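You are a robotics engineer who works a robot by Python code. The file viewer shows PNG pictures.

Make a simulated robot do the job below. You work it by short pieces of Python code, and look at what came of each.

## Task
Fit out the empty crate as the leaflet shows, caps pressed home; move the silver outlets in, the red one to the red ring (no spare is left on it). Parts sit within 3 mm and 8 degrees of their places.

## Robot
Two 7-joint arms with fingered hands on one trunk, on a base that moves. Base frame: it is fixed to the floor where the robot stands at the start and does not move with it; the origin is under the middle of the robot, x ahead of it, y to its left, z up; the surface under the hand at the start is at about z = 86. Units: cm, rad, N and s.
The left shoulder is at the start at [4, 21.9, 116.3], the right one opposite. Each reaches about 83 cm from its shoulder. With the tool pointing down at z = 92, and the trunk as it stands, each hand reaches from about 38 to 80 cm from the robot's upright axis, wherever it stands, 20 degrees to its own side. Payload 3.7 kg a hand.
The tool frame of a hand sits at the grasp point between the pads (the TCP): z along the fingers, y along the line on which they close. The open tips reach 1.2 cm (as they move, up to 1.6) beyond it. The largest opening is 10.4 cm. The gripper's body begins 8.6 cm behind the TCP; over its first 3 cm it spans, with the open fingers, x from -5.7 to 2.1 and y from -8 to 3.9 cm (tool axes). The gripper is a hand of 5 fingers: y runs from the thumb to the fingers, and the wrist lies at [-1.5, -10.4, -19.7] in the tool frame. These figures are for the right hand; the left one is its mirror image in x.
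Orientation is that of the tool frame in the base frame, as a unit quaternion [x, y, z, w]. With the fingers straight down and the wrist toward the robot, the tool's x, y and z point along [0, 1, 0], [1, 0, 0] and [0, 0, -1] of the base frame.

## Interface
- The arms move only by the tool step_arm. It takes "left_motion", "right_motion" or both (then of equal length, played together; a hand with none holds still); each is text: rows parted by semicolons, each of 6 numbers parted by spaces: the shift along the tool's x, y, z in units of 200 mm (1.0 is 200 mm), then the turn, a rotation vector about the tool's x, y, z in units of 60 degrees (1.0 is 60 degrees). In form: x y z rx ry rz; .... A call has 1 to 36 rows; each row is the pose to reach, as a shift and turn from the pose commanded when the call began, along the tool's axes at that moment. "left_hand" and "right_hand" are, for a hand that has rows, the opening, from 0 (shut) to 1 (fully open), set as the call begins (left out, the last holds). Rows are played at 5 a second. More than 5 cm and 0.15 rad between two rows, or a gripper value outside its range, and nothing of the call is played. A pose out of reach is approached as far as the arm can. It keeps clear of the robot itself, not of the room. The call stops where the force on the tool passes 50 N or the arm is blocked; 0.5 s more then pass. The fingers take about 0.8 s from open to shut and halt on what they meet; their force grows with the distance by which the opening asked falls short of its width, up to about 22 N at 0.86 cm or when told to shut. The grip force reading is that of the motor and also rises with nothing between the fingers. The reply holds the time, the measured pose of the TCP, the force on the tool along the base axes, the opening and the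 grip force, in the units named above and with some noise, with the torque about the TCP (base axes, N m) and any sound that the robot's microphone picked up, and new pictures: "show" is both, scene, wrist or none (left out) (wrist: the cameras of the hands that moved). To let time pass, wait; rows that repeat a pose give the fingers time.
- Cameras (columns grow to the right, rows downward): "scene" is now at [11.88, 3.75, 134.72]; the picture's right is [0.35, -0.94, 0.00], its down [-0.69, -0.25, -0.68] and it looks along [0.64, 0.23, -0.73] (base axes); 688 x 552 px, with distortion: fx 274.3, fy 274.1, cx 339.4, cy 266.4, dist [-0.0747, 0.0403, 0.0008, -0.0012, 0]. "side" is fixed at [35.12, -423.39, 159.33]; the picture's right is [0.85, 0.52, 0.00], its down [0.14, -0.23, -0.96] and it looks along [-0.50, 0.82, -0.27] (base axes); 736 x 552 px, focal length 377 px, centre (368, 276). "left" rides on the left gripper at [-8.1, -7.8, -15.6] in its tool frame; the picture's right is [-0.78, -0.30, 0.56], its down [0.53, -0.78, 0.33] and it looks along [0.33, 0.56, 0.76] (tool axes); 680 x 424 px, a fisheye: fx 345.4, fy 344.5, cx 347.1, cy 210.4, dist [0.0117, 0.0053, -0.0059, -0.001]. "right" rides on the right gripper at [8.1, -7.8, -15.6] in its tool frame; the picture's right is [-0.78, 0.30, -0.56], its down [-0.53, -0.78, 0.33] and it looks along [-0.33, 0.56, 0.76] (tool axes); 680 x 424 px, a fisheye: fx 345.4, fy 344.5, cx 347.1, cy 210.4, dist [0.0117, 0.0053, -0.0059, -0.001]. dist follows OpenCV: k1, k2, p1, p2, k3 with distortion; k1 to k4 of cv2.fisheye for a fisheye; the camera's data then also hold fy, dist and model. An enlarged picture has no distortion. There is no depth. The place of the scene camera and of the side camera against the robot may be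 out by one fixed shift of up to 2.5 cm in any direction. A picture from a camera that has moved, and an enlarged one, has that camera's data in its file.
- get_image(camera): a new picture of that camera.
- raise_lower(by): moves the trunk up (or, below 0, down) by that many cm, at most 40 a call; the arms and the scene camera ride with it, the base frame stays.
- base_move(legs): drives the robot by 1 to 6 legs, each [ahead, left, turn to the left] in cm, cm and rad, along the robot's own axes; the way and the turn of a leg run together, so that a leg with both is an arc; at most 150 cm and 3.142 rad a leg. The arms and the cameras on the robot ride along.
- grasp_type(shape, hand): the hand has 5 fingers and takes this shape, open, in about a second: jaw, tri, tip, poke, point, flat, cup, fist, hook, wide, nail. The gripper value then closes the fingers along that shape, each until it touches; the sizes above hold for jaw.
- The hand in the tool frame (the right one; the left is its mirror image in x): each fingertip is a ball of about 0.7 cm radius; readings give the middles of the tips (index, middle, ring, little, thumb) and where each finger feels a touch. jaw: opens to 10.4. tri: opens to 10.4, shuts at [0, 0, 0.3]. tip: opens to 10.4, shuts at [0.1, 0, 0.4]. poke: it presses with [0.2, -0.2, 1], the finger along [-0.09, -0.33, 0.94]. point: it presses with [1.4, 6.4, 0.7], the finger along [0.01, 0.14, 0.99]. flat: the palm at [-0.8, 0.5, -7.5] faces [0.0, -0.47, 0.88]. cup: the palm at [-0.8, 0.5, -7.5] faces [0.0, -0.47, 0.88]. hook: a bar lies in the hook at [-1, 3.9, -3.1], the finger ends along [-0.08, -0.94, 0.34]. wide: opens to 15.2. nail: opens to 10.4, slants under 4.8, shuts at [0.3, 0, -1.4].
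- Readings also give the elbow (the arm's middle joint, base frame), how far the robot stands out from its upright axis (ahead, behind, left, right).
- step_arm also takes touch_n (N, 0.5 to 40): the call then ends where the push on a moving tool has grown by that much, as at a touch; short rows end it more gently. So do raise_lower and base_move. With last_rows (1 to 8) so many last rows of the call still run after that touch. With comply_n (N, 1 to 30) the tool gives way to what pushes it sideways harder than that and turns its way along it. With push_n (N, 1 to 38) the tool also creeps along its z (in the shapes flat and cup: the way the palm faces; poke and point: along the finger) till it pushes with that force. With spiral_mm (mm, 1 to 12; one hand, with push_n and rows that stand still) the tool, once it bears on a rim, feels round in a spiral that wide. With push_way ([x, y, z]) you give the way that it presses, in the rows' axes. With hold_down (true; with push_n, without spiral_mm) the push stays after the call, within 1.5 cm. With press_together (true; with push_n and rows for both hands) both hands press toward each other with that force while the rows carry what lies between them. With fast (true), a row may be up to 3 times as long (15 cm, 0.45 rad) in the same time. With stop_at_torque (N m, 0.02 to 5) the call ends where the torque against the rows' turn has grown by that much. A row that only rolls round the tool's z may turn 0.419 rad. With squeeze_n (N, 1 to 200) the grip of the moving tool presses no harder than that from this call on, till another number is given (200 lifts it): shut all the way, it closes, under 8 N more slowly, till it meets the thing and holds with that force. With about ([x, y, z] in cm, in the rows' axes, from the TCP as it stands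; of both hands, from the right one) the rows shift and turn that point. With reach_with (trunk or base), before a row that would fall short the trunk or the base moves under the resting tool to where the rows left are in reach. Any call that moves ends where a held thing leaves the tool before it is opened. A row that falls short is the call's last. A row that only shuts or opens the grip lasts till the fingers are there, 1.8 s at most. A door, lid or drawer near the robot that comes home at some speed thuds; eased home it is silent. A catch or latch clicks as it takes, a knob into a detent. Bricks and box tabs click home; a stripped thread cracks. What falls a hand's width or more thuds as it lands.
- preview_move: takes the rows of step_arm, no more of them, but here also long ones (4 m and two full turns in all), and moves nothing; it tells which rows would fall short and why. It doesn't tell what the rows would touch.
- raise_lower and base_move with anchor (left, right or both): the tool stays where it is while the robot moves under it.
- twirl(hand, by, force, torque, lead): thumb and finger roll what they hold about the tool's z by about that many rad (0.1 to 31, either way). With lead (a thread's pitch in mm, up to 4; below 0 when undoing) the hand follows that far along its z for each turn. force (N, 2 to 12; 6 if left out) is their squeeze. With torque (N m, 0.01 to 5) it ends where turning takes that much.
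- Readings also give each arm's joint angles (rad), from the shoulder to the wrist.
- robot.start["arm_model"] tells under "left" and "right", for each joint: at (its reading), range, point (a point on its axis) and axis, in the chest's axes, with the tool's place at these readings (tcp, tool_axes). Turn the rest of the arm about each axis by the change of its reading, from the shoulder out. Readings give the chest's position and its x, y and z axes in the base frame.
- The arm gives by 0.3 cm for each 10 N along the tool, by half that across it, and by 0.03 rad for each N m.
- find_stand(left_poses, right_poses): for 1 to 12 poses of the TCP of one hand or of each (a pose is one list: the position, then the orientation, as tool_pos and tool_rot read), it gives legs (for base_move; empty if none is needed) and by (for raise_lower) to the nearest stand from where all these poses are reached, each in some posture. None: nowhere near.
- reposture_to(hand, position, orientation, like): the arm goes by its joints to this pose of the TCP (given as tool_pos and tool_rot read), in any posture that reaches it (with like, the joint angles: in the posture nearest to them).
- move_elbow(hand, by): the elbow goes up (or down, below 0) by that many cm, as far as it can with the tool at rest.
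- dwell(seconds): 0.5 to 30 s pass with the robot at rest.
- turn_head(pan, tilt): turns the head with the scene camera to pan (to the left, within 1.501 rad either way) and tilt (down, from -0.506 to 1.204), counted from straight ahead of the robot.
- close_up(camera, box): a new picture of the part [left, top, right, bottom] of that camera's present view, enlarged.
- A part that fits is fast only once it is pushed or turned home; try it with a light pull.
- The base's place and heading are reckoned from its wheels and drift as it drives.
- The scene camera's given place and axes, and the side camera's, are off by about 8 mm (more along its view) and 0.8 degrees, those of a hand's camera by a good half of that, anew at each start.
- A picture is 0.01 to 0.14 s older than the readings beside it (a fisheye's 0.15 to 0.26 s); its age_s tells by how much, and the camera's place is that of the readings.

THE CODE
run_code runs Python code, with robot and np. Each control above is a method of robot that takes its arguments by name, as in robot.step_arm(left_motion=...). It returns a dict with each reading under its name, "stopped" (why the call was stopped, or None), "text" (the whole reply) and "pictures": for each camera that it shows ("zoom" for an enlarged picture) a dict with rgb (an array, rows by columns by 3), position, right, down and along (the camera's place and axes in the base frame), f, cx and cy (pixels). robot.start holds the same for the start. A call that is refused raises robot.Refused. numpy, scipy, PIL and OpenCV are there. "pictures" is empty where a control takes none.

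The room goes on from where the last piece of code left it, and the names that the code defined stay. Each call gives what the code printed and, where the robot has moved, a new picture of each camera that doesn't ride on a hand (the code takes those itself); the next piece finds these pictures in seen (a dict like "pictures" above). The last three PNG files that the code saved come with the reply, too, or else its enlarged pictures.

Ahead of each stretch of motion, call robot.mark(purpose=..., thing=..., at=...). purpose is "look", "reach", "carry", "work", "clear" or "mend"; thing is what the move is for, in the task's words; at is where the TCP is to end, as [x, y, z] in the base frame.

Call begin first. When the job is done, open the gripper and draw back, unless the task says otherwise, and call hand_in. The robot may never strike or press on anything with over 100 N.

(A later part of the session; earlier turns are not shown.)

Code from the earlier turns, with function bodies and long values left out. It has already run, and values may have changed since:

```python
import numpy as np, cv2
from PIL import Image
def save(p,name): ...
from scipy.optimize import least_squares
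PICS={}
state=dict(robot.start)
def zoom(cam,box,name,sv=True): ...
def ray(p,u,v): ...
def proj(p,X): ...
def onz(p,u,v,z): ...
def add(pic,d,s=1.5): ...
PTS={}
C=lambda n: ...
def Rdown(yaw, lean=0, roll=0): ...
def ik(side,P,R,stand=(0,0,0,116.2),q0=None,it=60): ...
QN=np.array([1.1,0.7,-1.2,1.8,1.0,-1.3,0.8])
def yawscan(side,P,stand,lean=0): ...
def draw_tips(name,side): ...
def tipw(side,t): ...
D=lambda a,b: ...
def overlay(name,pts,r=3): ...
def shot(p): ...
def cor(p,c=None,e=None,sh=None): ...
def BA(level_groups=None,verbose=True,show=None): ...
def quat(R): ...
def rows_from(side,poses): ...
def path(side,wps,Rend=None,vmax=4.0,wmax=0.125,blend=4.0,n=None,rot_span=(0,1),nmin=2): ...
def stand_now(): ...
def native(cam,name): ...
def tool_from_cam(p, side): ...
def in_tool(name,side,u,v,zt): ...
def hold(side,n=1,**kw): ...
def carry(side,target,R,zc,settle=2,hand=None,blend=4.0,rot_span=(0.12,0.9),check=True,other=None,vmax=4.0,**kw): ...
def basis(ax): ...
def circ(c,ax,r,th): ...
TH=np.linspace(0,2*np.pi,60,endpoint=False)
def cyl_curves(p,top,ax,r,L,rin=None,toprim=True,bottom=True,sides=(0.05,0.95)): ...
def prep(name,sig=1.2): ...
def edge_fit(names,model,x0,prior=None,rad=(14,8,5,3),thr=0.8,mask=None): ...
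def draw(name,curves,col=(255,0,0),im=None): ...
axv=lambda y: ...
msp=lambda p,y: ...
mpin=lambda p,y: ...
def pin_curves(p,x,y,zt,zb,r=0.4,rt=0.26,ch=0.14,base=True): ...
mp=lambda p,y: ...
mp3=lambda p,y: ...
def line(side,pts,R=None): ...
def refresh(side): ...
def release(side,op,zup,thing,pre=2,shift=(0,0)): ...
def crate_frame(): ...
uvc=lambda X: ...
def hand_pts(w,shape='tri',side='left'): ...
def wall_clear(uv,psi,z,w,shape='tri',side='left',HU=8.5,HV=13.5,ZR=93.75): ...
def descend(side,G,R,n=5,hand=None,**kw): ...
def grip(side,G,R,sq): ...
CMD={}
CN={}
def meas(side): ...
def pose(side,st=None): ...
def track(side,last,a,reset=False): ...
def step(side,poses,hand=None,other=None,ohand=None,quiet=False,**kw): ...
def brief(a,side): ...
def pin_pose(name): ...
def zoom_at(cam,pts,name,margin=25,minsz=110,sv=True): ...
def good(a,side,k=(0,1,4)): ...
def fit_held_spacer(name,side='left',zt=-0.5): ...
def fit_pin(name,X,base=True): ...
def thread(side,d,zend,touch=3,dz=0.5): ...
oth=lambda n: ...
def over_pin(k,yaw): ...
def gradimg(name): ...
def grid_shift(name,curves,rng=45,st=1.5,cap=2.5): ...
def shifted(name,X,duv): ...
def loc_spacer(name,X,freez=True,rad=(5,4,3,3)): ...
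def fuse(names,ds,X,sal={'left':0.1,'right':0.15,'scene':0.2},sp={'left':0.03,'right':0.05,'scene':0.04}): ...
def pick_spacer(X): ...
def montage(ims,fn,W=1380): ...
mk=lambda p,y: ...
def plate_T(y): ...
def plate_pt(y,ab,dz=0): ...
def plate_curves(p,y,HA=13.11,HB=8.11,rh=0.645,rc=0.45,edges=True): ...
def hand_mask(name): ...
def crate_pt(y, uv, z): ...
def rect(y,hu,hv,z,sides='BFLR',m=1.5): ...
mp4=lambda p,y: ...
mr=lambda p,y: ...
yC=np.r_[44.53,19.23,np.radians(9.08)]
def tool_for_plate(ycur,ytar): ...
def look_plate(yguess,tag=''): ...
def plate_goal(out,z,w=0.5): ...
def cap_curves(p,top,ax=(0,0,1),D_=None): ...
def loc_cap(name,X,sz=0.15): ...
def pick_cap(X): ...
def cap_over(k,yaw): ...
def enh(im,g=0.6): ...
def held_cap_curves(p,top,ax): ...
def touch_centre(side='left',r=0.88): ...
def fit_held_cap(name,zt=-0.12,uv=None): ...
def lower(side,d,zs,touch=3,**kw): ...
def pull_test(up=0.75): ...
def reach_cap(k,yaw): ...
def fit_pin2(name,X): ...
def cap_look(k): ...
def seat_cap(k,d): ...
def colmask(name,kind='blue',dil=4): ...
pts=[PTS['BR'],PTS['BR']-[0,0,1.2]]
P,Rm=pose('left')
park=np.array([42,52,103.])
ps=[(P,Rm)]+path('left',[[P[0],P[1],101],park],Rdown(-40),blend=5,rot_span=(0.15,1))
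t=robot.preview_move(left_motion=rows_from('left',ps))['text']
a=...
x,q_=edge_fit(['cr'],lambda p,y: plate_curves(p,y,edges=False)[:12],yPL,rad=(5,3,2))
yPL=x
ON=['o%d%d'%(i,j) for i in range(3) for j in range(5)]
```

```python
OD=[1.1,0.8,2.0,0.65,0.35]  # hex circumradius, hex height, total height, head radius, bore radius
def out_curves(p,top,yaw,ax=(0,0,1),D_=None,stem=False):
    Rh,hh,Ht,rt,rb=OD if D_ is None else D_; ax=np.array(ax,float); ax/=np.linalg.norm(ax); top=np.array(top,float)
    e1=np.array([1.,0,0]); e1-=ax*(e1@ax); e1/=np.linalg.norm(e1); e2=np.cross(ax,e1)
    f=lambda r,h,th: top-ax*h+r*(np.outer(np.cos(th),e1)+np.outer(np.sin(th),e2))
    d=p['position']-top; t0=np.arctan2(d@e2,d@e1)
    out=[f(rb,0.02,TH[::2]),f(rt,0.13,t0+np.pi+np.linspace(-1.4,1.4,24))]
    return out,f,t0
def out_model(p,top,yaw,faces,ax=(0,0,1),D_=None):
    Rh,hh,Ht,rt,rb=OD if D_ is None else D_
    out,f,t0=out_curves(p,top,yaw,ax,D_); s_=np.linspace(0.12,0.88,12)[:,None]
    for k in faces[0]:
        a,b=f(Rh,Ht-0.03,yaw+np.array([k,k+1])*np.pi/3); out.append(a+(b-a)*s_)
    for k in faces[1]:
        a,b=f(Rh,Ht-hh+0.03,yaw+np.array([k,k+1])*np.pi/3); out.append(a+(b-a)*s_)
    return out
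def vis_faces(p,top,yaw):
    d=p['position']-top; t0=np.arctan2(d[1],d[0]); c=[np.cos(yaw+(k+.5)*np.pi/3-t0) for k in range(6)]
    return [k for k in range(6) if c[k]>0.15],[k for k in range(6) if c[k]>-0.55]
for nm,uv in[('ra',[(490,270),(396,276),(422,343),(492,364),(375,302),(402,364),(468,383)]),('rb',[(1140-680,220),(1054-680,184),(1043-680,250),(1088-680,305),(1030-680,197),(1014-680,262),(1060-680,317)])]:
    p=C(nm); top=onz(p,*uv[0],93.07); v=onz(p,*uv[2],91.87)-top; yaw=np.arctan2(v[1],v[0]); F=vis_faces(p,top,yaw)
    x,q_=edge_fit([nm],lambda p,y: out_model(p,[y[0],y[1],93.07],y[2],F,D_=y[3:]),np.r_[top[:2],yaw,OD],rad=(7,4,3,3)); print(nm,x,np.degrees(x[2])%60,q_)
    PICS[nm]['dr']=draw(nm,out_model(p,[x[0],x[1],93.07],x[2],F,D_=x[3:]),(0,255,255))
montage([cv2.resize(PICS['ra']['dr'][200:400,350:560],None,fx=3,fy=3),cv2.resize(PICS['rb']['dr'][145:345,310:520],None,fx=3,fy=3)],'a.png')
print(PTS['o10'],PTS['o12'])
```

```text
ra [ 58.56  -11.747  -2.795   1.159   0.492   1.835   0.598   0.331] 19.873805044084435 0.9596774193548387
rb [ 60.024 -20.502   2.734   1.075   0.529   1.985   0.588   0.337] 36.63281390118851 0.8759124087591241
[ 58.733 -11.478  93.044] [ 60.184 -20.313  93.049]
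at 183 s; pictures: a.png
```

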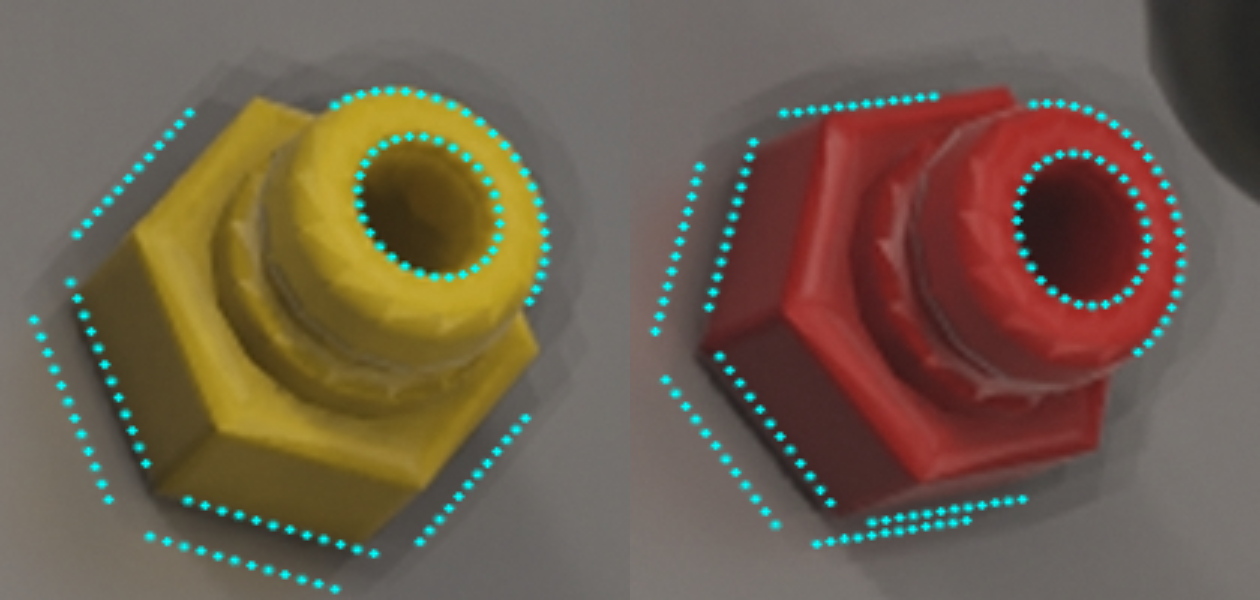

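```python
cl={'ra':dict(top=(490,269.5),ht=[(436.5,233),(395,277.5),(422,343),(490,362),(529.5,316.5)],hb=[None,(375.5,301),(402,364),(470,381),None]),
    'rb':dict(top=(461,220.5),ht=[(436.5,174),(377,185),(361.5,247.5),(408,305),(466,294)],hb=[None,(352,195),(335,261),(380.5,316.5),None])}
for nm,c_ in cl.items():
    p=C(nm); top=onz(p,*c_['top'],93.05)
    def f(y):
        r=[]
        for k in range(5):
            e=np.array([np.cos(y[0]+k*np.pi/3),np.sin(y[0]+k*np.pi/3),0])
            r.append(proj(p,top+y[1]*e-[0,0,y[2]])[0]-c_['ht'][k])
            if c_['hb'][k]: r.append(proj(p,top+y[1]*e-[0,0,y[3]])[0]-c_['hb'][k])
        return np.concatenate(r)
    v=onz(p,*c_['ht'][0],92.0)-top; s_=least_squares(f,[np.arctan2(v[1],v[0]),1,1.1,1.8]); print(nm,s_.x,np.degrees(s_.x[0])%60,np.abs(s_.fun).max())
add('r2_src',{'o00':(309,78.5),'o01':(375.5,163.5),'o10':(227,136),'o11':(302,229.5),'o12':(375,318),'o13':(443,405),'o20':(127.5,205),'o21':(213.5,307),'o22':(296.5,404.5),'o24':(452,588)},1.0)
print(proj(C('r2_src'),[PTS[k] for k in ['o00','o01','o10','o11','o12','o13','o20','o21','o22','o24']]))
zoom_at('right',[pose('right')[0]],'rt',margin=60,sv=False)
P,Rm=pose('right'); print(state['right_fingertips'])
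Image.fromarray(draw_tips('rt','right')).save('a.png')
```

```text
ra [1.413 0.95  0.898 1.618] 20.9399848172812 2.5416242206390507
rb [0.678 0.956 0.963 1.641] 38.850102278617314 2.811603619495628
[[308.445  72.342]
 [374.413 158.365]
 [226.755 129.238]
 [302.196 222.474]
 [375.601 312.366]
 [447.258 399.39 ]
 [127.977 199.176]
 [213.515 301.212]
 [296.524 399.611]
 [451.357 583.799]]
[[-0.04, 1.86, 0.41], [-0.87, -0.31, -4.68], [-2.47, -0.65, -5.59], [-3.64, -0.8, -6.16], [0.02, -2.13, 0.34]]
at 183 s; pictures: a.png
```

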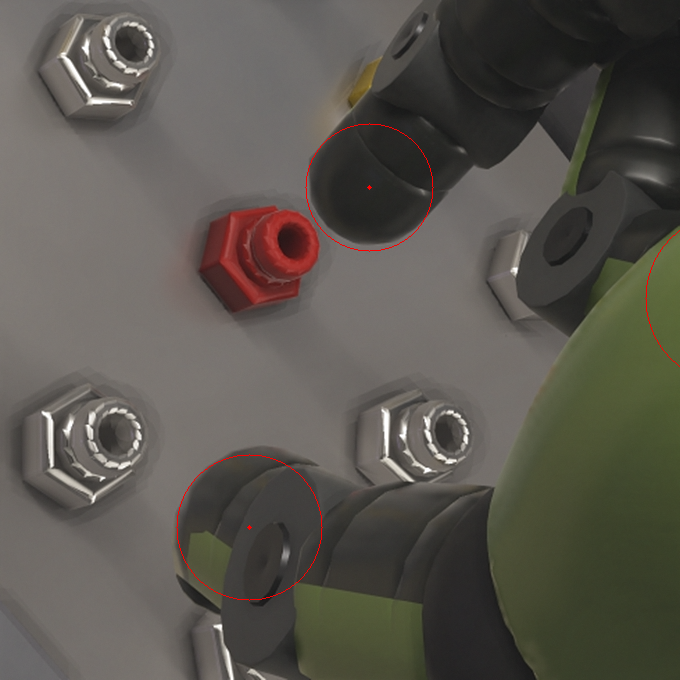

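```python
OD=[0.96,0.72,1.66,0.595,0.335]
def score_curves(name,curves,cap=2.5):
    return grid_shift(name,curves,rng=0.01,st=1,cap=cap)[1]
def loc_out(name,X,yaw0=None,rng=40,sz=0.001,tilt=False,faces=None,ax0=(0,0)):
    p=C(name); X=np.array(X,float); sc_=p['f']/np.linalg.norm(X-p['position'])/90
    best=None
    for yw in (np.radians(np.arange(0,60,6)) if yaw0 is None else yaw0+np.radians([-6,0,6])):
        F=vis_faces(p,X,yw) if faces is None else faces(p,X,yw)
        duv,sc=grid_shift(name,out_model(p,X,yw,F,axv(ax0)),rng=rng*sc_,st=max(1,1.6*sc_),cap=4)
        if best is None or sc>best[0]: best=(sc,yw,duv,F)
    sc,yw,duv,F=best; X1=shifted(name,X,duv)
    m=lambda p,y: out_model(p,y[:3],y[3],F,axv(y[4:6]))
    x,q_=edge_fit([name],m,np.r_[X1,yw,ax0],rad=(5,4,3,3) if sc_>0.6 else (3,2,2),prior=lambda y:np.r_[(y[2]-X[2])/sz,(y[4:6]-ax0)/(0.06 if tilt else 0.0005)])
    return x,q_,m(p,x),sc
HEX={}
zoom_at('scene',[PTS[k] for k in('o00','o02','o20','o22')],'sa',margin=12,sv=False); zoom_at('scene',[PTS[k] for k in('o02','o04','o22','o23','o14')],'sb',margin=12,sv=False)
ims={n:enh(PICS[n]['rgb'],0.9) for n in('r2_src','sa','sb')}
for k in ON:
    row=[]
    for n in('r2_src','sa','sb','s_src'):
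        uv=proj(C(n),PTS[k])[0]; H_,W_=PICS[n]['rgb'].shape[:2]
        if not(40<uv[0]<W_-25 and 20<uv[1]<H_-50): continue
        if n=='r2_src' and k in('o02','o03','o04','o14','o23','o13'): continue
        if n=='s_src' and k in('o00','o10','o20','o01'): continue
        x,q_,cv_,sc=loc_out(n,PTS[k],rng=30); row.append((n,round(np.degrees(x[3])%60,1),round(q_,2),round(sc,2)))
        if n in ims: ims[n]=draw(n,cv_,(0,255,255),ims[n])
    print(k,row); HEX[k]=row
montage([ims['sa'],ims['sb']],'a.png'); Image.fromarray(ims['r2_src']).save('b.png')
```

```text
o00 [('r2_src', np.float64(3.1), 0.84, np.float64(2.78)), ('sa', np.float64(3.0), 0.86, np.float64(2.64))]
o01 [('r2_src', np.float64(10.6), 0.83, np.float64(2.61)), ('sa', np.float64(14.8), 0.94, np.float64(2.83))]
o02 [('sa', np.float64(21.3), 0.92, np.float64(3.89)), ('sb', np.float64(21.4), 0.95, np.float64(3.91)), ('s_src', np.float64(20.7), 0.83, np.float64(3.82))]
o03 [('sa', np.float64(27.7), 0.82, np.float64(2.78)), ('sb', np.float64(28.0), 0.89, np.float64(2.81)), ('s_src', np.float64(33.9), 0.89, np.float64(2.52))]
o04 [('sb', np.float64(39.7), 0.82, np.float64(2.76)), ('s_src', np.float64(51.8), 0.78, np.float64(2.54))]
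o10 [('r2_src', np.float64(20.6), 1.0, np.float64(3.96)), ('sa', np.float64(19.8), 0.91, np.float64(3.83))]
o11 [('r2_src', np.float64(25.5), 0.79, np.float64(2.74)), ('sa', np.float64(30.7), 0.87, np.float64(3.01)), ('sb', np.float64(28.2), 0.82, np.float64(2.96)), ('s_src', np.float64(39.6), 0.8, np.float64(2.79))]
o12 [('r2_src', np.float64(38.6), 1.0, np.float64(3.96)), ('sa', np.float64(39.4), 0.87, np.float64(3.44)), ('sb', np.float64(39.1), 0.86, np.float64(3.46)), ('s_src', np.float64(38.9), 0.83, np.float64(3.86))]
o13 [('sa', np.float64(52.3), 0.88, np.float64(2.65)), ('sb', np.float64(49.0), 0.89, np.float64(2.62)), ('s_src', np.float64(46.6), 0.88, np.float64(2.61))]
o14 [('sb', np.float64(57.3), 0.77, np.float64(2.65)), ('s_src', np.float64(56.0), 0.87, np.float64(2.54))]
o20 [('r2_src', np.float64(33.5), 0.81, np.float64(2.9)), ('sa', np.float64(33.3), 0.82, np.float64(2.72))]
o21 [('r2_src', np.float64(47.5), 0.76, np.float64(2.74)), ('sa', np.float64(45.1), 0.89, np.float64(2.58)), ('sb', np.float64(43.9), 0.83, np.float64(2.62)), ('s_src', np.float64(38.3), 0.73, np.float64(2.83))]
o22 [('r2_src', np.float64(55.1), 0.85, np.float64(2.85)), ('sa', np.float64(53.4), 0.79, np.float64(2.64)), ('sb', np.float64(51.0), 0.88, np.float64(2.63)), ('s_src', np.float64(45.5), 0.78, np.float64(2.46))]
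o23 [('sb', np.float64(3.4), 0.83, np.float64(2.95)), ('s_src', np.float64(1.4), 0.81, np.float64(2.54))]
o24 [('r2_src', np.float64(12.7), 1.0, np.float64(3.96)), ('s_src', np.float64(13.8), 0.8, np.float64(3.63))]
at 183 s; pictures: a.png, b.png
```

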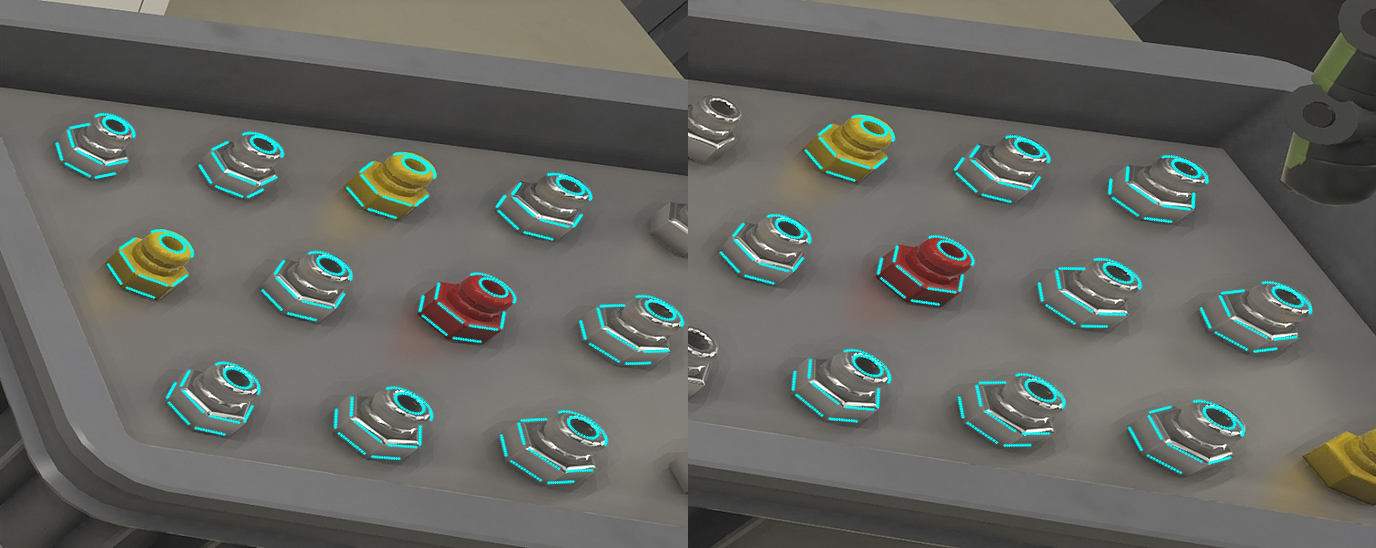

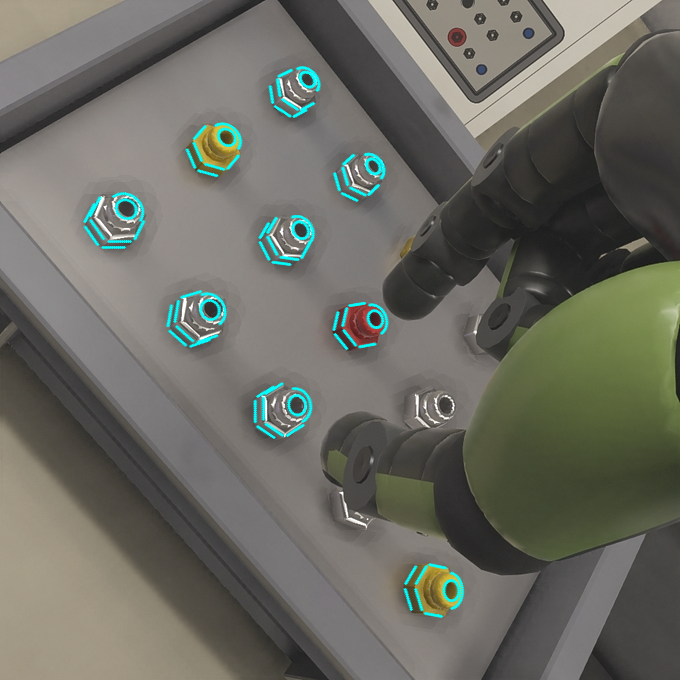

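```python
HY={'o%d%d'%(i,j):3+9.0*j+17.4*i for i in range(3) for j in range(5)}
PLAN=[('o00',33,(7,5)),('o20',-14,(7,0)),('o21',31,(7,-5)),('o01',42,(3.5,5)),('o03',-14,(3.5,0)),('o22',31,(3.5,-5)),('o11',0,(-3.5,5)),('o04',-14,(-3.5,0)),('o13',17,(-7,5)),('o14',20,(-7,0)),('o23',34,(-7,-5)),('o12',8,(-3.5,-5))]
PLY={}
for k,py,h in PLAN:
    d=(9.1-HY[k])%60; c=[py+d+60*n for n in(-2,-1,0,1)]; PLY[k]=min(c,key=lambda v:abs(v-(44 if h[1] else 30)))
    e1=ik('right',PTS[k],Rdown(py),stand_now(),QN); e2=ik('right',plate_pt(yPL,h)[0]+[0,0,1.7],Rdown(PLY[k]),stand_now(),QN)
    print(k,py,h,round(PLY[k],1),round(e1[1],2),round(e2[1],2),e1[0],e2[0])
ROFF=np.array([0,-0.04,0])
def reach_out(i,zc=97.0):
    k,py,h=PLAN[i]; R=Rdown(py); H=PTS[k]+[0,0,2.9]-R@ROFF
    robot.mark(purpose='reach',thing='red outlet' if k=='o12' else 'silver outlet',at=[float(x) for x in PTS[k]])
    a=carry('right',H,R,zc,rot_span=(0,0.95),blend=5,hand=0.21)
    if a is None: return None
    zoom_at('right',[PTS[k],PTS[k]-[0,0,1.6]],'g1',margin=40,minsz=100,sv=False)
    x,q_,cv_,sc=loc_out('g1',PTS[k],np.radians(HY[k])); print('hover',x[:3]-PTS[k],np.degrees(x[3])%60,HY[k]%60,round(q_,2),round(sc,2))
    PICS['g1']['dr']=draw('g1',cv_,(0,255,255)); return x,q_,sc
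P,Rm=pose('right'); k=PLAN[0][0]; R=Rdown(33); H=PTS[k]+[0,0,2.9]-R@ROFF
robot.mark(purpose='reach',thing='silver outlet',at=[float(x) for x in PTS[k]])
ps=path('right',[H+[0,0,3.5],H],R,blend=4,vmax=3); a=step('right',ps+[ps[-1]]*2,hand=0.21)
zoom_at('right',[PTS[k],PTS[k]-[0,0,1.6]],'g1',margin=40,minsz=100,sv=False)
x,q_,cv_,sc=loc_out('g1',PTS[k],np.radians(HY[k])); print('hover',x[:3]-PTS[k],np.degrees(x[3])%60,HY[k]%60,round(q_,2),round(sc,2))
x2_,q_,_,sc=loc_out('g1',PTS[k],np.radians(HY[k]),sz=0.3); print('free z',x2_[:3]-PTS[k],q_)
Image.fromarray(draw('g1',cv_,(0,255,255))).save('a.png'); save(PICS['g1_n'],'b.png')
```

```text
o00 33 (7, 5) 39.1 0.0 0.01 [ 1.207  0.862 -1.082  1.338  1.413 -1.08  -0.2  ] [ 1.234  0.216 -1.319  1.782  0.817 -1.349  0.805]
o20 -14 (7, 0) 17.3 0.0 0.0 [ 1.106  1.086 -1.11   1.978  0.824 -1.385  1.095] [ 1.21   0.138 -1.37   1.958  0.641 -1.707  1.311]
o21 31 (7, -5) 53.3 0.0 0.0 [ 1.083  1.218 -1.056  1.681  1.504 -1.002 -0.149] [ 1.182  0.313 -1.337  2.117  0.852 -1.383  0.771]
o01 42 (3.5, 5) 39.1 0.0 0.0 [ 1.227  0.848 -1.044  1.12   1.596 -1.155 -0.593] [ 1.224  0.319 -1.298  1.842  0.848 -1.331  0.763]
o03 -14 (3.5, 0) 25.1 0.0 0.02 [ 1.208  0.93  -1.075  1.261  0.976 -1.132  0.56 ] [ 1.201  0.293 -1.339  2.045  0.698 -1.587  1.15 ]
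o22 31 (3.5, -5) 44.3 0.0 0.0 [ 1.079  1.235 -1.037  1.548  1.606 -1.015 -0.325] [ 1.17   0.396 -1.325  2.201  0.799 -1.454  0.906]
o11 0 (-3.5, 5) 39.7 0.02 0.0 [ 1.133  1.058 -1.083  1.673  1.017 -1.145  0.608] [ 1.196  0.523 -1.245  1.922  0.931 -1.273  0.636]
o04 -14 (-3.5, 0) 16.1 0.02 0.01 [ 1.226  0.928 -1.059  1.105  1.044 -1.079  0.399] [ 1.179  0.474 -1.299  2.151  0.698 -1.627  1.215]
o13 17 (-7, 5) 38.7 0.0 0.03 [ 1.147  1.098 -1.037  1.309  1.451 -1.029 -0.172] [ 1.183  0.619 -1.22   1.948  0.967 -1.245  0.59 ]
o14 20 (-7, 0) 32.7 0.0 0.0 [ 1.175  1.066 -1.013  1.093  1.569 -1.071 -0.443] [ 1.153  0.671 -1.235  2.165  0.859 -1.364  0.835]
o23 34 (-7, -5) 38.3 0.0 0.01 [ 1.089  1.216 -1.01   1.358  1.724 -1.08  -0.577] [ 1.121  0.749 -1.234  2.333  0.873 -1.364  0.826]
o12 8 (-3.5, -5) 38.7 0.0 0.0 [ 1.131  1.102 -1.06   1.522  1.217 -1.045  0.254] [ 1.139  0.621 -1.27   2.306  0.827 -1.425  0.895]
t 185.4 right pos [ 63.599 -10.654  95.985] yaw 32.9 F [-0.2, -1.3, -0.8] w 2.05 g 0.0 stopped: None
   > right_mean force: [0.1, 0.26, -0.04]
   err [-0.196  0.024  0.109]
hover [-0.067 -0.229 -0.   ] 3.2870531227163142 3.0 0.69 2.44
free z [ 0.016 -0.244 -0.141] 0.644927536231884
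at 185 s; pictures: scene, side, a.png, b.png
```

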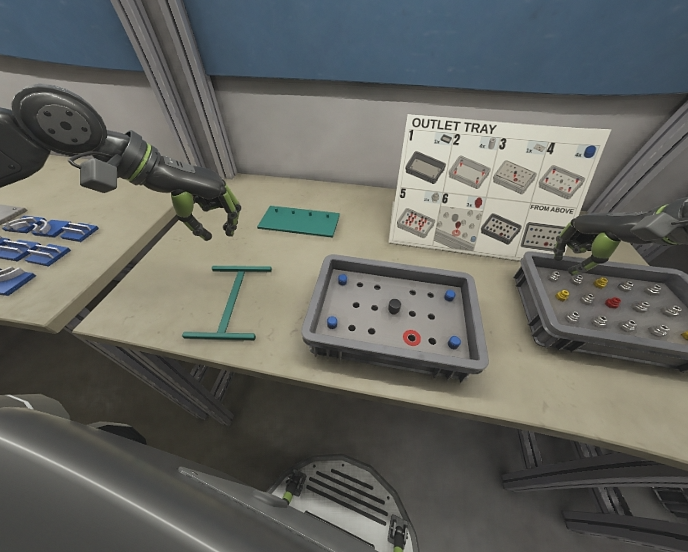

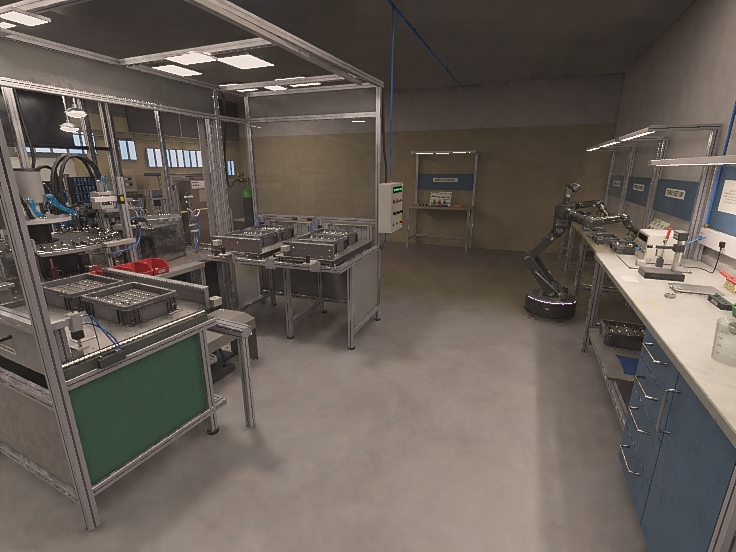

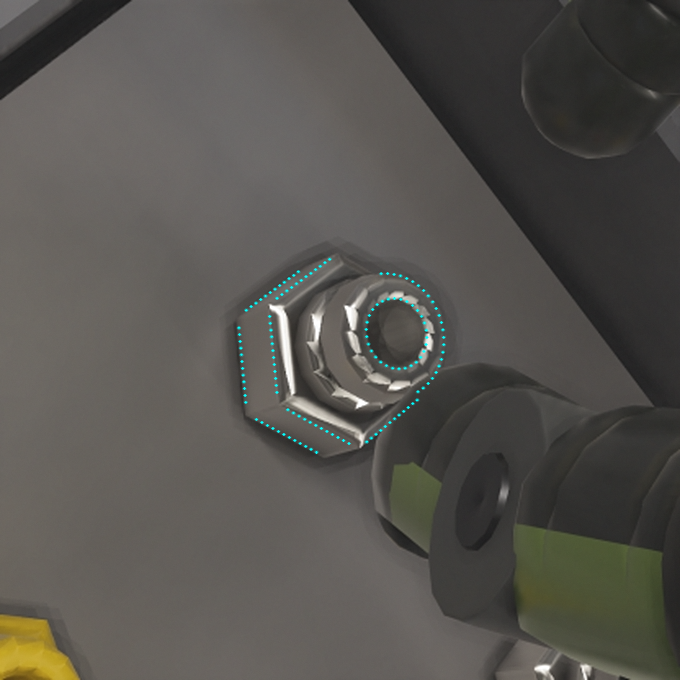

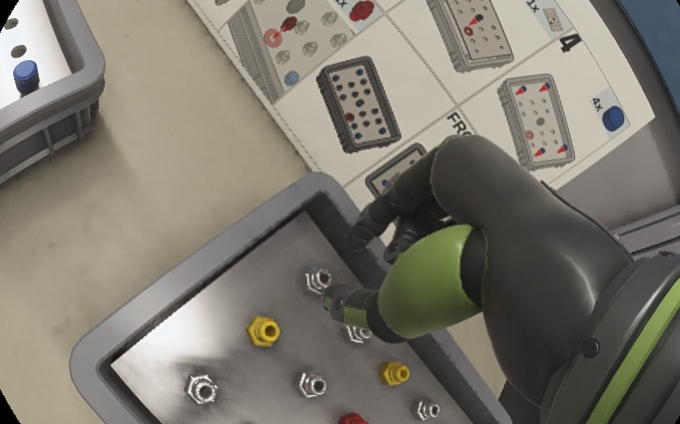

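```python
def constellation(keys,name='gw'):
    native('right','tmpn'); pin_pose('tmpn'); uv=proj(C('tmpn'),[PTS[k] for k in keys]); 
    keys=[k for k,(u,v) in zip(keys,uv) if 25<u<655 and 20<v<404]; obs=[]
    for k in keys:
        zoom_at('right',[PTS[k]],name,margin=30,minsz=90,sv=False)
        x,q_,cv_,sc=loc_out(name,PTS[k],np.radians(HY[k]),rng=35)
        if sc>2.2: obs.append((k,)+ray(C(name),*proj(C(name),x[:3])[0])); print(k,x[:3]-PTS[k],round(q_,2),round(sc,2))
    A=np.zeros((3,3));b=np.zeros(3)
    for k,o,d in obs: M=np.eye(3)-np.outer(d,d); A+=M; b+=M@(o-PTS[k])
    return np.linalg.solve(A,b)
print(constellation(['o00','o10','o20','o11','o02','o03']))
```

```text
o00 [-0.065 -0.23  -0.   ] 0.67 2.46
o10 [ 0.021 -0.236  0.   ] 0.84 3.24
o20 [ 0.046 -0.21   0.   ] 0.83 3.21
o11 [ 0.02 -0.17 -0.  ] 0.84 2.7
o02 [-0.04 -0.15  0.  ] 0.87 3.48
[ 0.073 -0.258 -0.182]
at 185 s; pictures: 468_zoom.png, 470_zoom.png, 472_zoom.png
```

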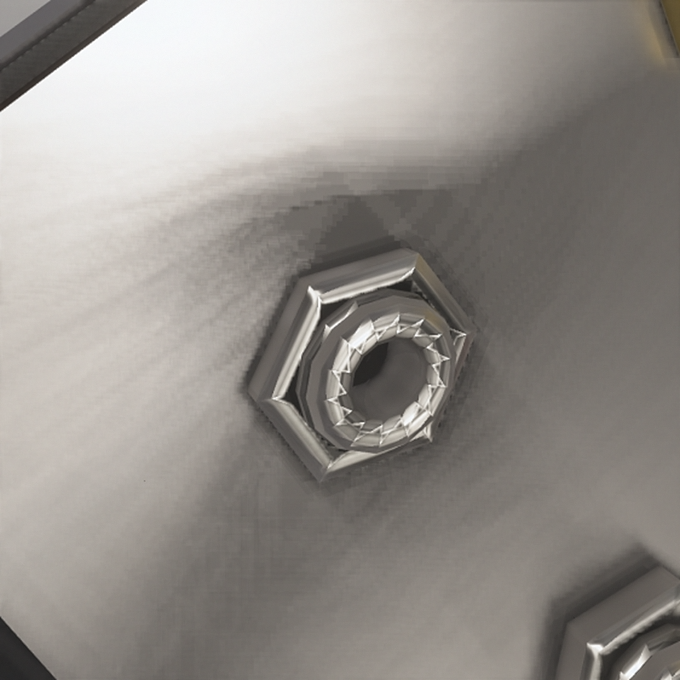

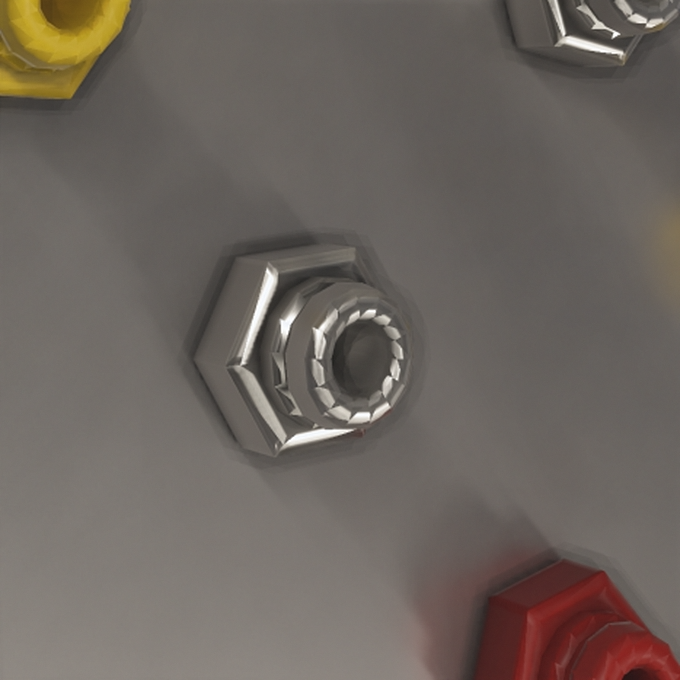

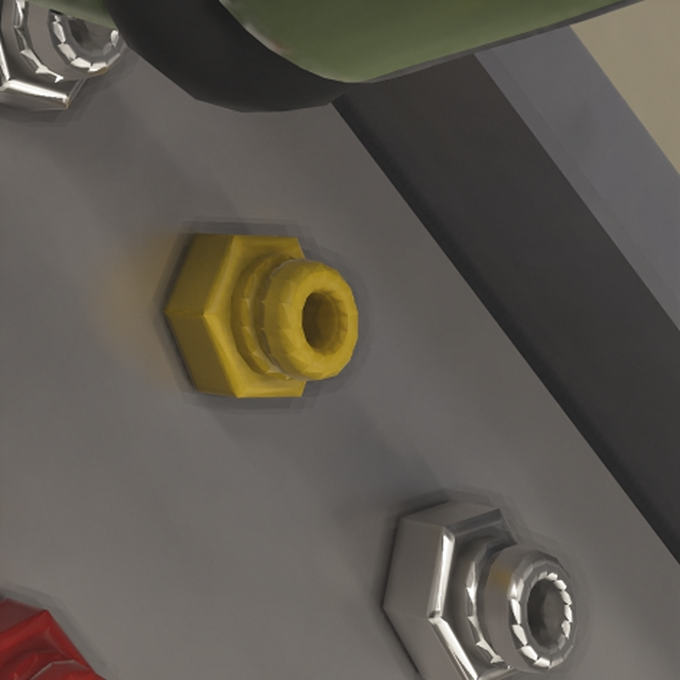

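```python
OOFF=np.array([0.03,-0.25,-0.15])
for k_ in ON: PTS[k_]=PTS[k_]+OOFF
x,q_,cv_,sc=loc_out('g1',PTS['o00'],np.radians(HY['o00'])); print(x[:3]-PTS['o00'])
def down_to_outlet(x):
    P,Rm=pose('right'); G=x[:3]+[0,0,-0.03]-Rm@ROFF
    a=descend('right',G,Rm,n=6)
    P,Rm=pose('right'); zoom_at('right',[P,P-[0,0,1.6]],'g2',margin=40,minsz=100,sv=False)
    x2,q_,cv_,sc=loc_out('g2',P+Rm@[0,-0.04,0.12],x[3],rng=35); t=Rm.T@(x2[:3]-P); print('at grasp',t,np.degrees(x2[3])%60,round(q_,2),round(sc,2))
    PICS['g2']['dr']=draw('g2',cv_,(0,255,255)); return t,sc,a
t,sc,a=down_to_outlet(x); Image.fromarray(PICS['g2']['dr']).save('a.png'); print(a['right_fingertips'])
zoom_at('scene',[PTS['o00']],'b',margin=20,minsz=70,sv=True)
```

```text
[-0.009  0.004  0.   ]
t 186.9 right pos [ 63.663 -10.912  92.877] yaw 32.9 F [-0.2, -1.0, 0.3] w 2.05 g 0.0 stopped: None
   err [-0.087 -0.018  0.036]
at grasp [0.214 0.06  0.121] 3.3869298401548464 0.64 2.19
[[0.01, 1.81, 0.39], [-0.87, -0.31, -4.68], [-2.47, -0.65, -5.59], [-3.64, -0.8, -6.16], [0.04, -1.91, 0.32]]
at 187 s; pictures: scene, side, a.png, b.png
```

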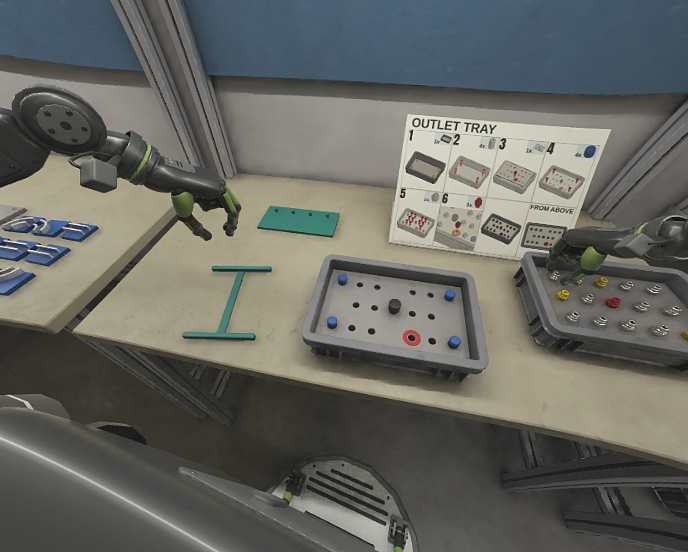

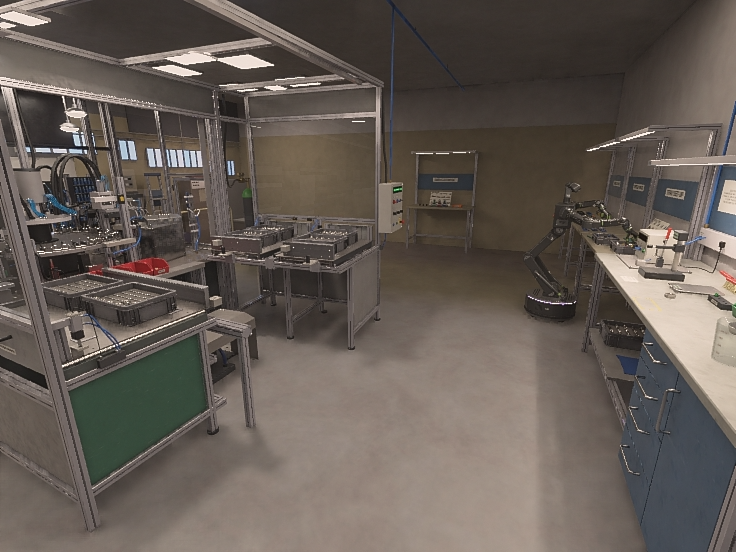

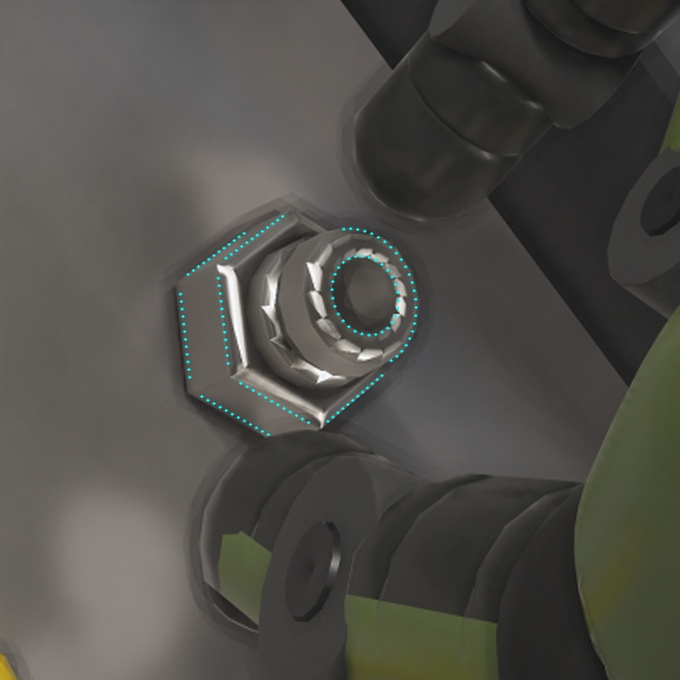

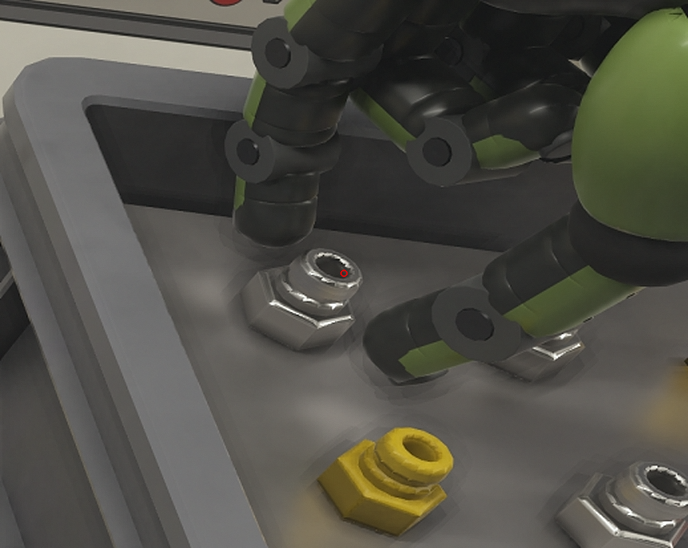

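```python
a=hold('right',1)
P,Rm=pose('right'); zoom_at('right',[P,P-[0,0,1.6]],'g2',margin=40,minsz=100,sv=False)
x2,q_,cv_,sc=loc_out('g2',P+Rm@[0,-0.04,-0.03],x[3],rng=35); t=Rm.T@(x2[:3]-P); print('at grasp',t,np.degrees(x2[3])%60,round(q_,2),round(sc,2))
x3,q_,_,sc=loc_out('g2',P+Rm@[0,-0.04,-0.03],x[3],rng=35,sz=0.3); print('free',Rm.T@(x3[:3]-P))
if abs(t[0])>0.08 or abs(t[1]-ROFF[1])>0.12: step('right',[(P+Rm@[t[0],t[1]-ROFF[1],0],Rm)])
a=hold('right',1,hand=0,squeeze_n=6); print(a['right_fingertips'])
P,Rm=pose('right'); zoom_at('right',[P,P-[0,0,1.6]],'g3',margin=40,minsz=100,sv=False); zoom_at('scene',[PTS['o00']],'g4',margin=20,minsz=70,sv=False)
montage([enh(PICS['g3']['rgb'],.8),enh(PICS['g4']['rgb'],.8)],'a.png')
```

```text
t 187.2 right pos [ 63.663 -10.912  92.877] yaw 32.9 F [0.2, -0.1, -0.1] w 2.05 g 0.1 stopped: None
   > right_mean force: [0.01, 0.18, -0.03]
at grasp [ 0.204  0.058 -0.029] 3.1224793698619693 0.64 2.24
free [ 0.292 -0.036 -0.221]
t 187.8 right pos [ 63.64  -10.698  92.894] yaw 32.9 F [-0.2, -0.5, -0.7] w 2.05 g 0.0 stopped: None
   err [ 0.027 -0.049  0.082]
t 189.1 right pos [ 63.64  -10.698  92.894] yaw 32.9 F [-0.5, -0.7, -0.5] w 0.7 g 6.1 stopped: None
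   > right_mean force: [-0.2, -0.09, 0.23]
   > right_touch: [[0.08, 0.6, 0.43], -, -, -, [0.11, -0.64, 0.33]]
[[0.27, 1.1, 0.44], [-0.9, -0.45, -5.21], [-2.51, -0.63, -6.05], [-3.62, -0.74, -6.65], [0.02, -1.19, 0.32]]
at 189 s; pictures: scene, side, a.png
```

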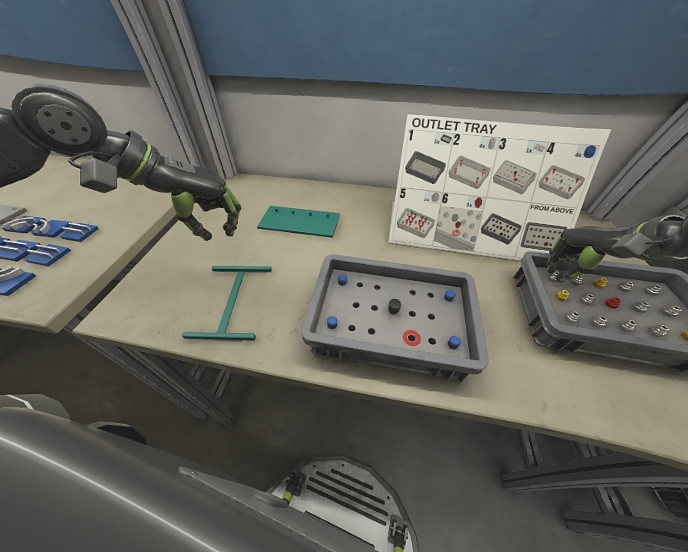

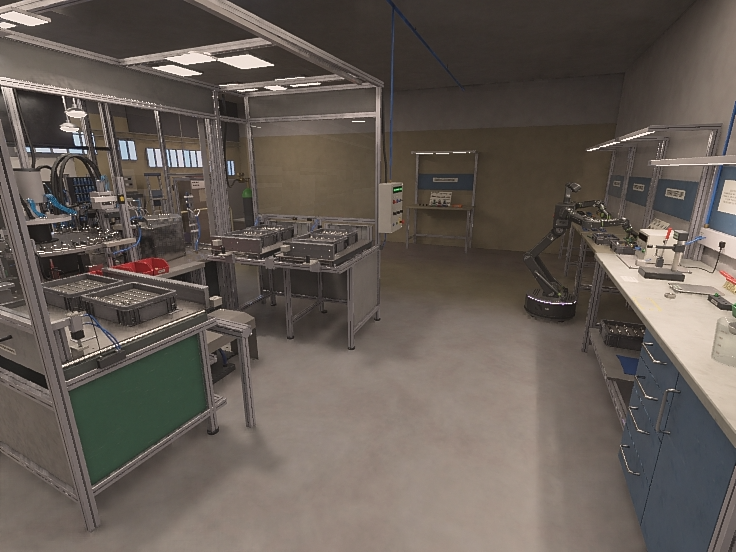

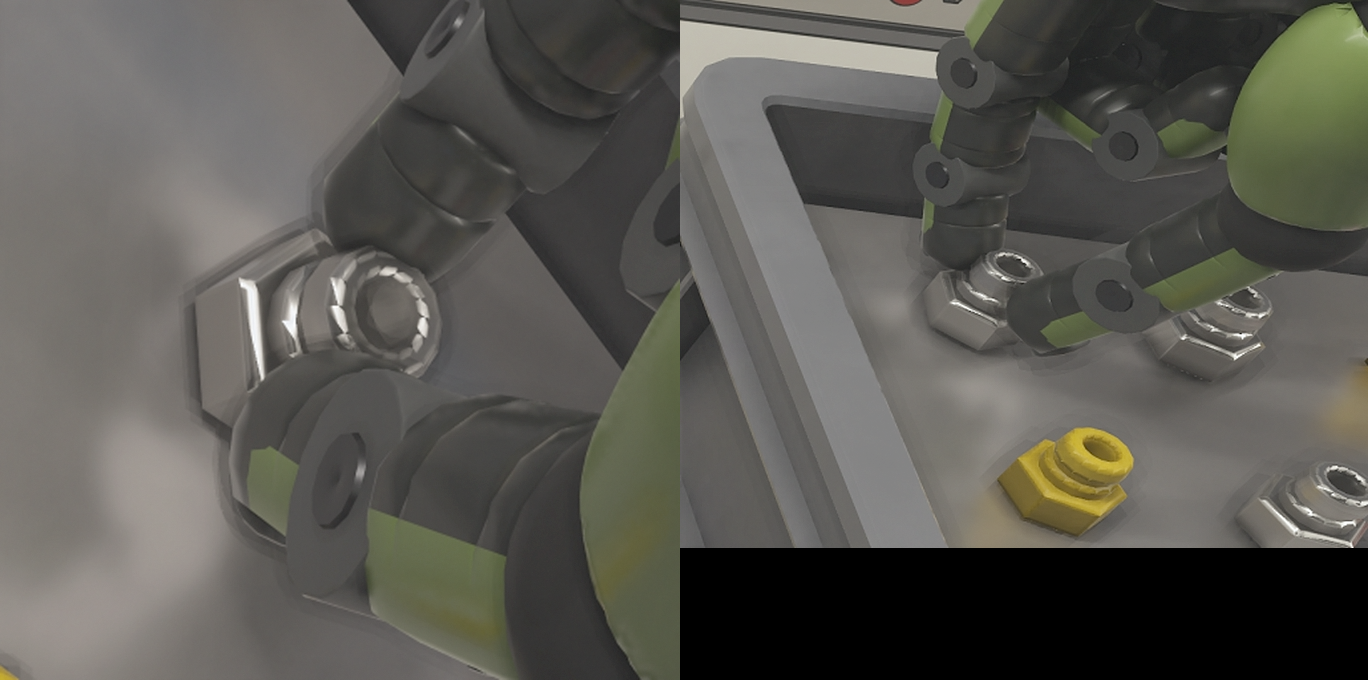

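```python
def path_from(side,start,wps,R,**kw):
    sv=CMD[side]; CMD[side]=start
    try: return path(side,wps,R,**kw)
    finally: CMD[side]=sv
def carry_out(i,hexyaw):
    k,py,h=PLAN[i]; P,Rm=pose('right'); yw=np.degrees(np.arctan2(Rm[1,1],Rm[0,1]))
    dy=(9.1-hexyaw)%60; yaw=min([yw+dy+60*n for n in(-2,-1,0,1)],key=lambda v:abs(v-PLY[k])); R=Rdown(yaw)
    Hh=plate_pt(yPL,h)[0]; T=Hh+[0,0,4.3]-R@np.array([0.05,-0.03,0])
    robot.mark(purpose='carry',thing='red outlet' if k=='o12' else 'silver outlet',at=[float(Hh[0]),float(Hh[1]),92.7])
    lift=[(P+[0,0,z],Rm) for z in(0.4,1.1,2.0,3.0)]
    ps=lift+path_from('right',lift[-1],[[P[0],P[1],98.8],[T[0],T[1],98.8],T],R,blend=4.5,rot_span=(0.05,0.9)); ps+=[ps[-1]]*2
    t=robot.preview_move(right_motion=rows_from('right',ps))['text']
    if not t.startswith('every'): print(t); return None
    return step('right',ps)
a=carry_out(0,3.2)
h=PLAN[0][2]; Hh=plate_pt(yPL,h)[0]; P,Rm=pose('right')
pts=[Hh,P,P-[0,0,2.9]]
zoom_at('right',pts,'h1',margin=35,sv=False); zoom_at('left',pts,'h2',margin=20,minsz=70,sv=False); zoom_at('scene',pts,'h3',margin=20,minsz=70,sv=False)
montage([enh(PICS['h1']['rgb'],.8),enh(PICS['h2']['rgb'],.8)],'a.png'); montage([PICS['h1_n']['rgb'],enh(PICS['h3']['rgb'],.8)],'b.png')
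```

```text
t 193.5 right pos [48.509 27.008 95.272] yaw 38.7 F [0.2, -0.4, -0.6] w 0.72 g 4.2 stopped: None
   > right_mean force: [0.14, 0.49, -0.26]
   > right_touch: [[0.06, 0.57, 0.42], -, -, -, [0.07, -0.63, 0.27]]
   err [-0.037  0.016 -0.11 ]
at 194 s; pictures: scene, side, a.png, b.png
```

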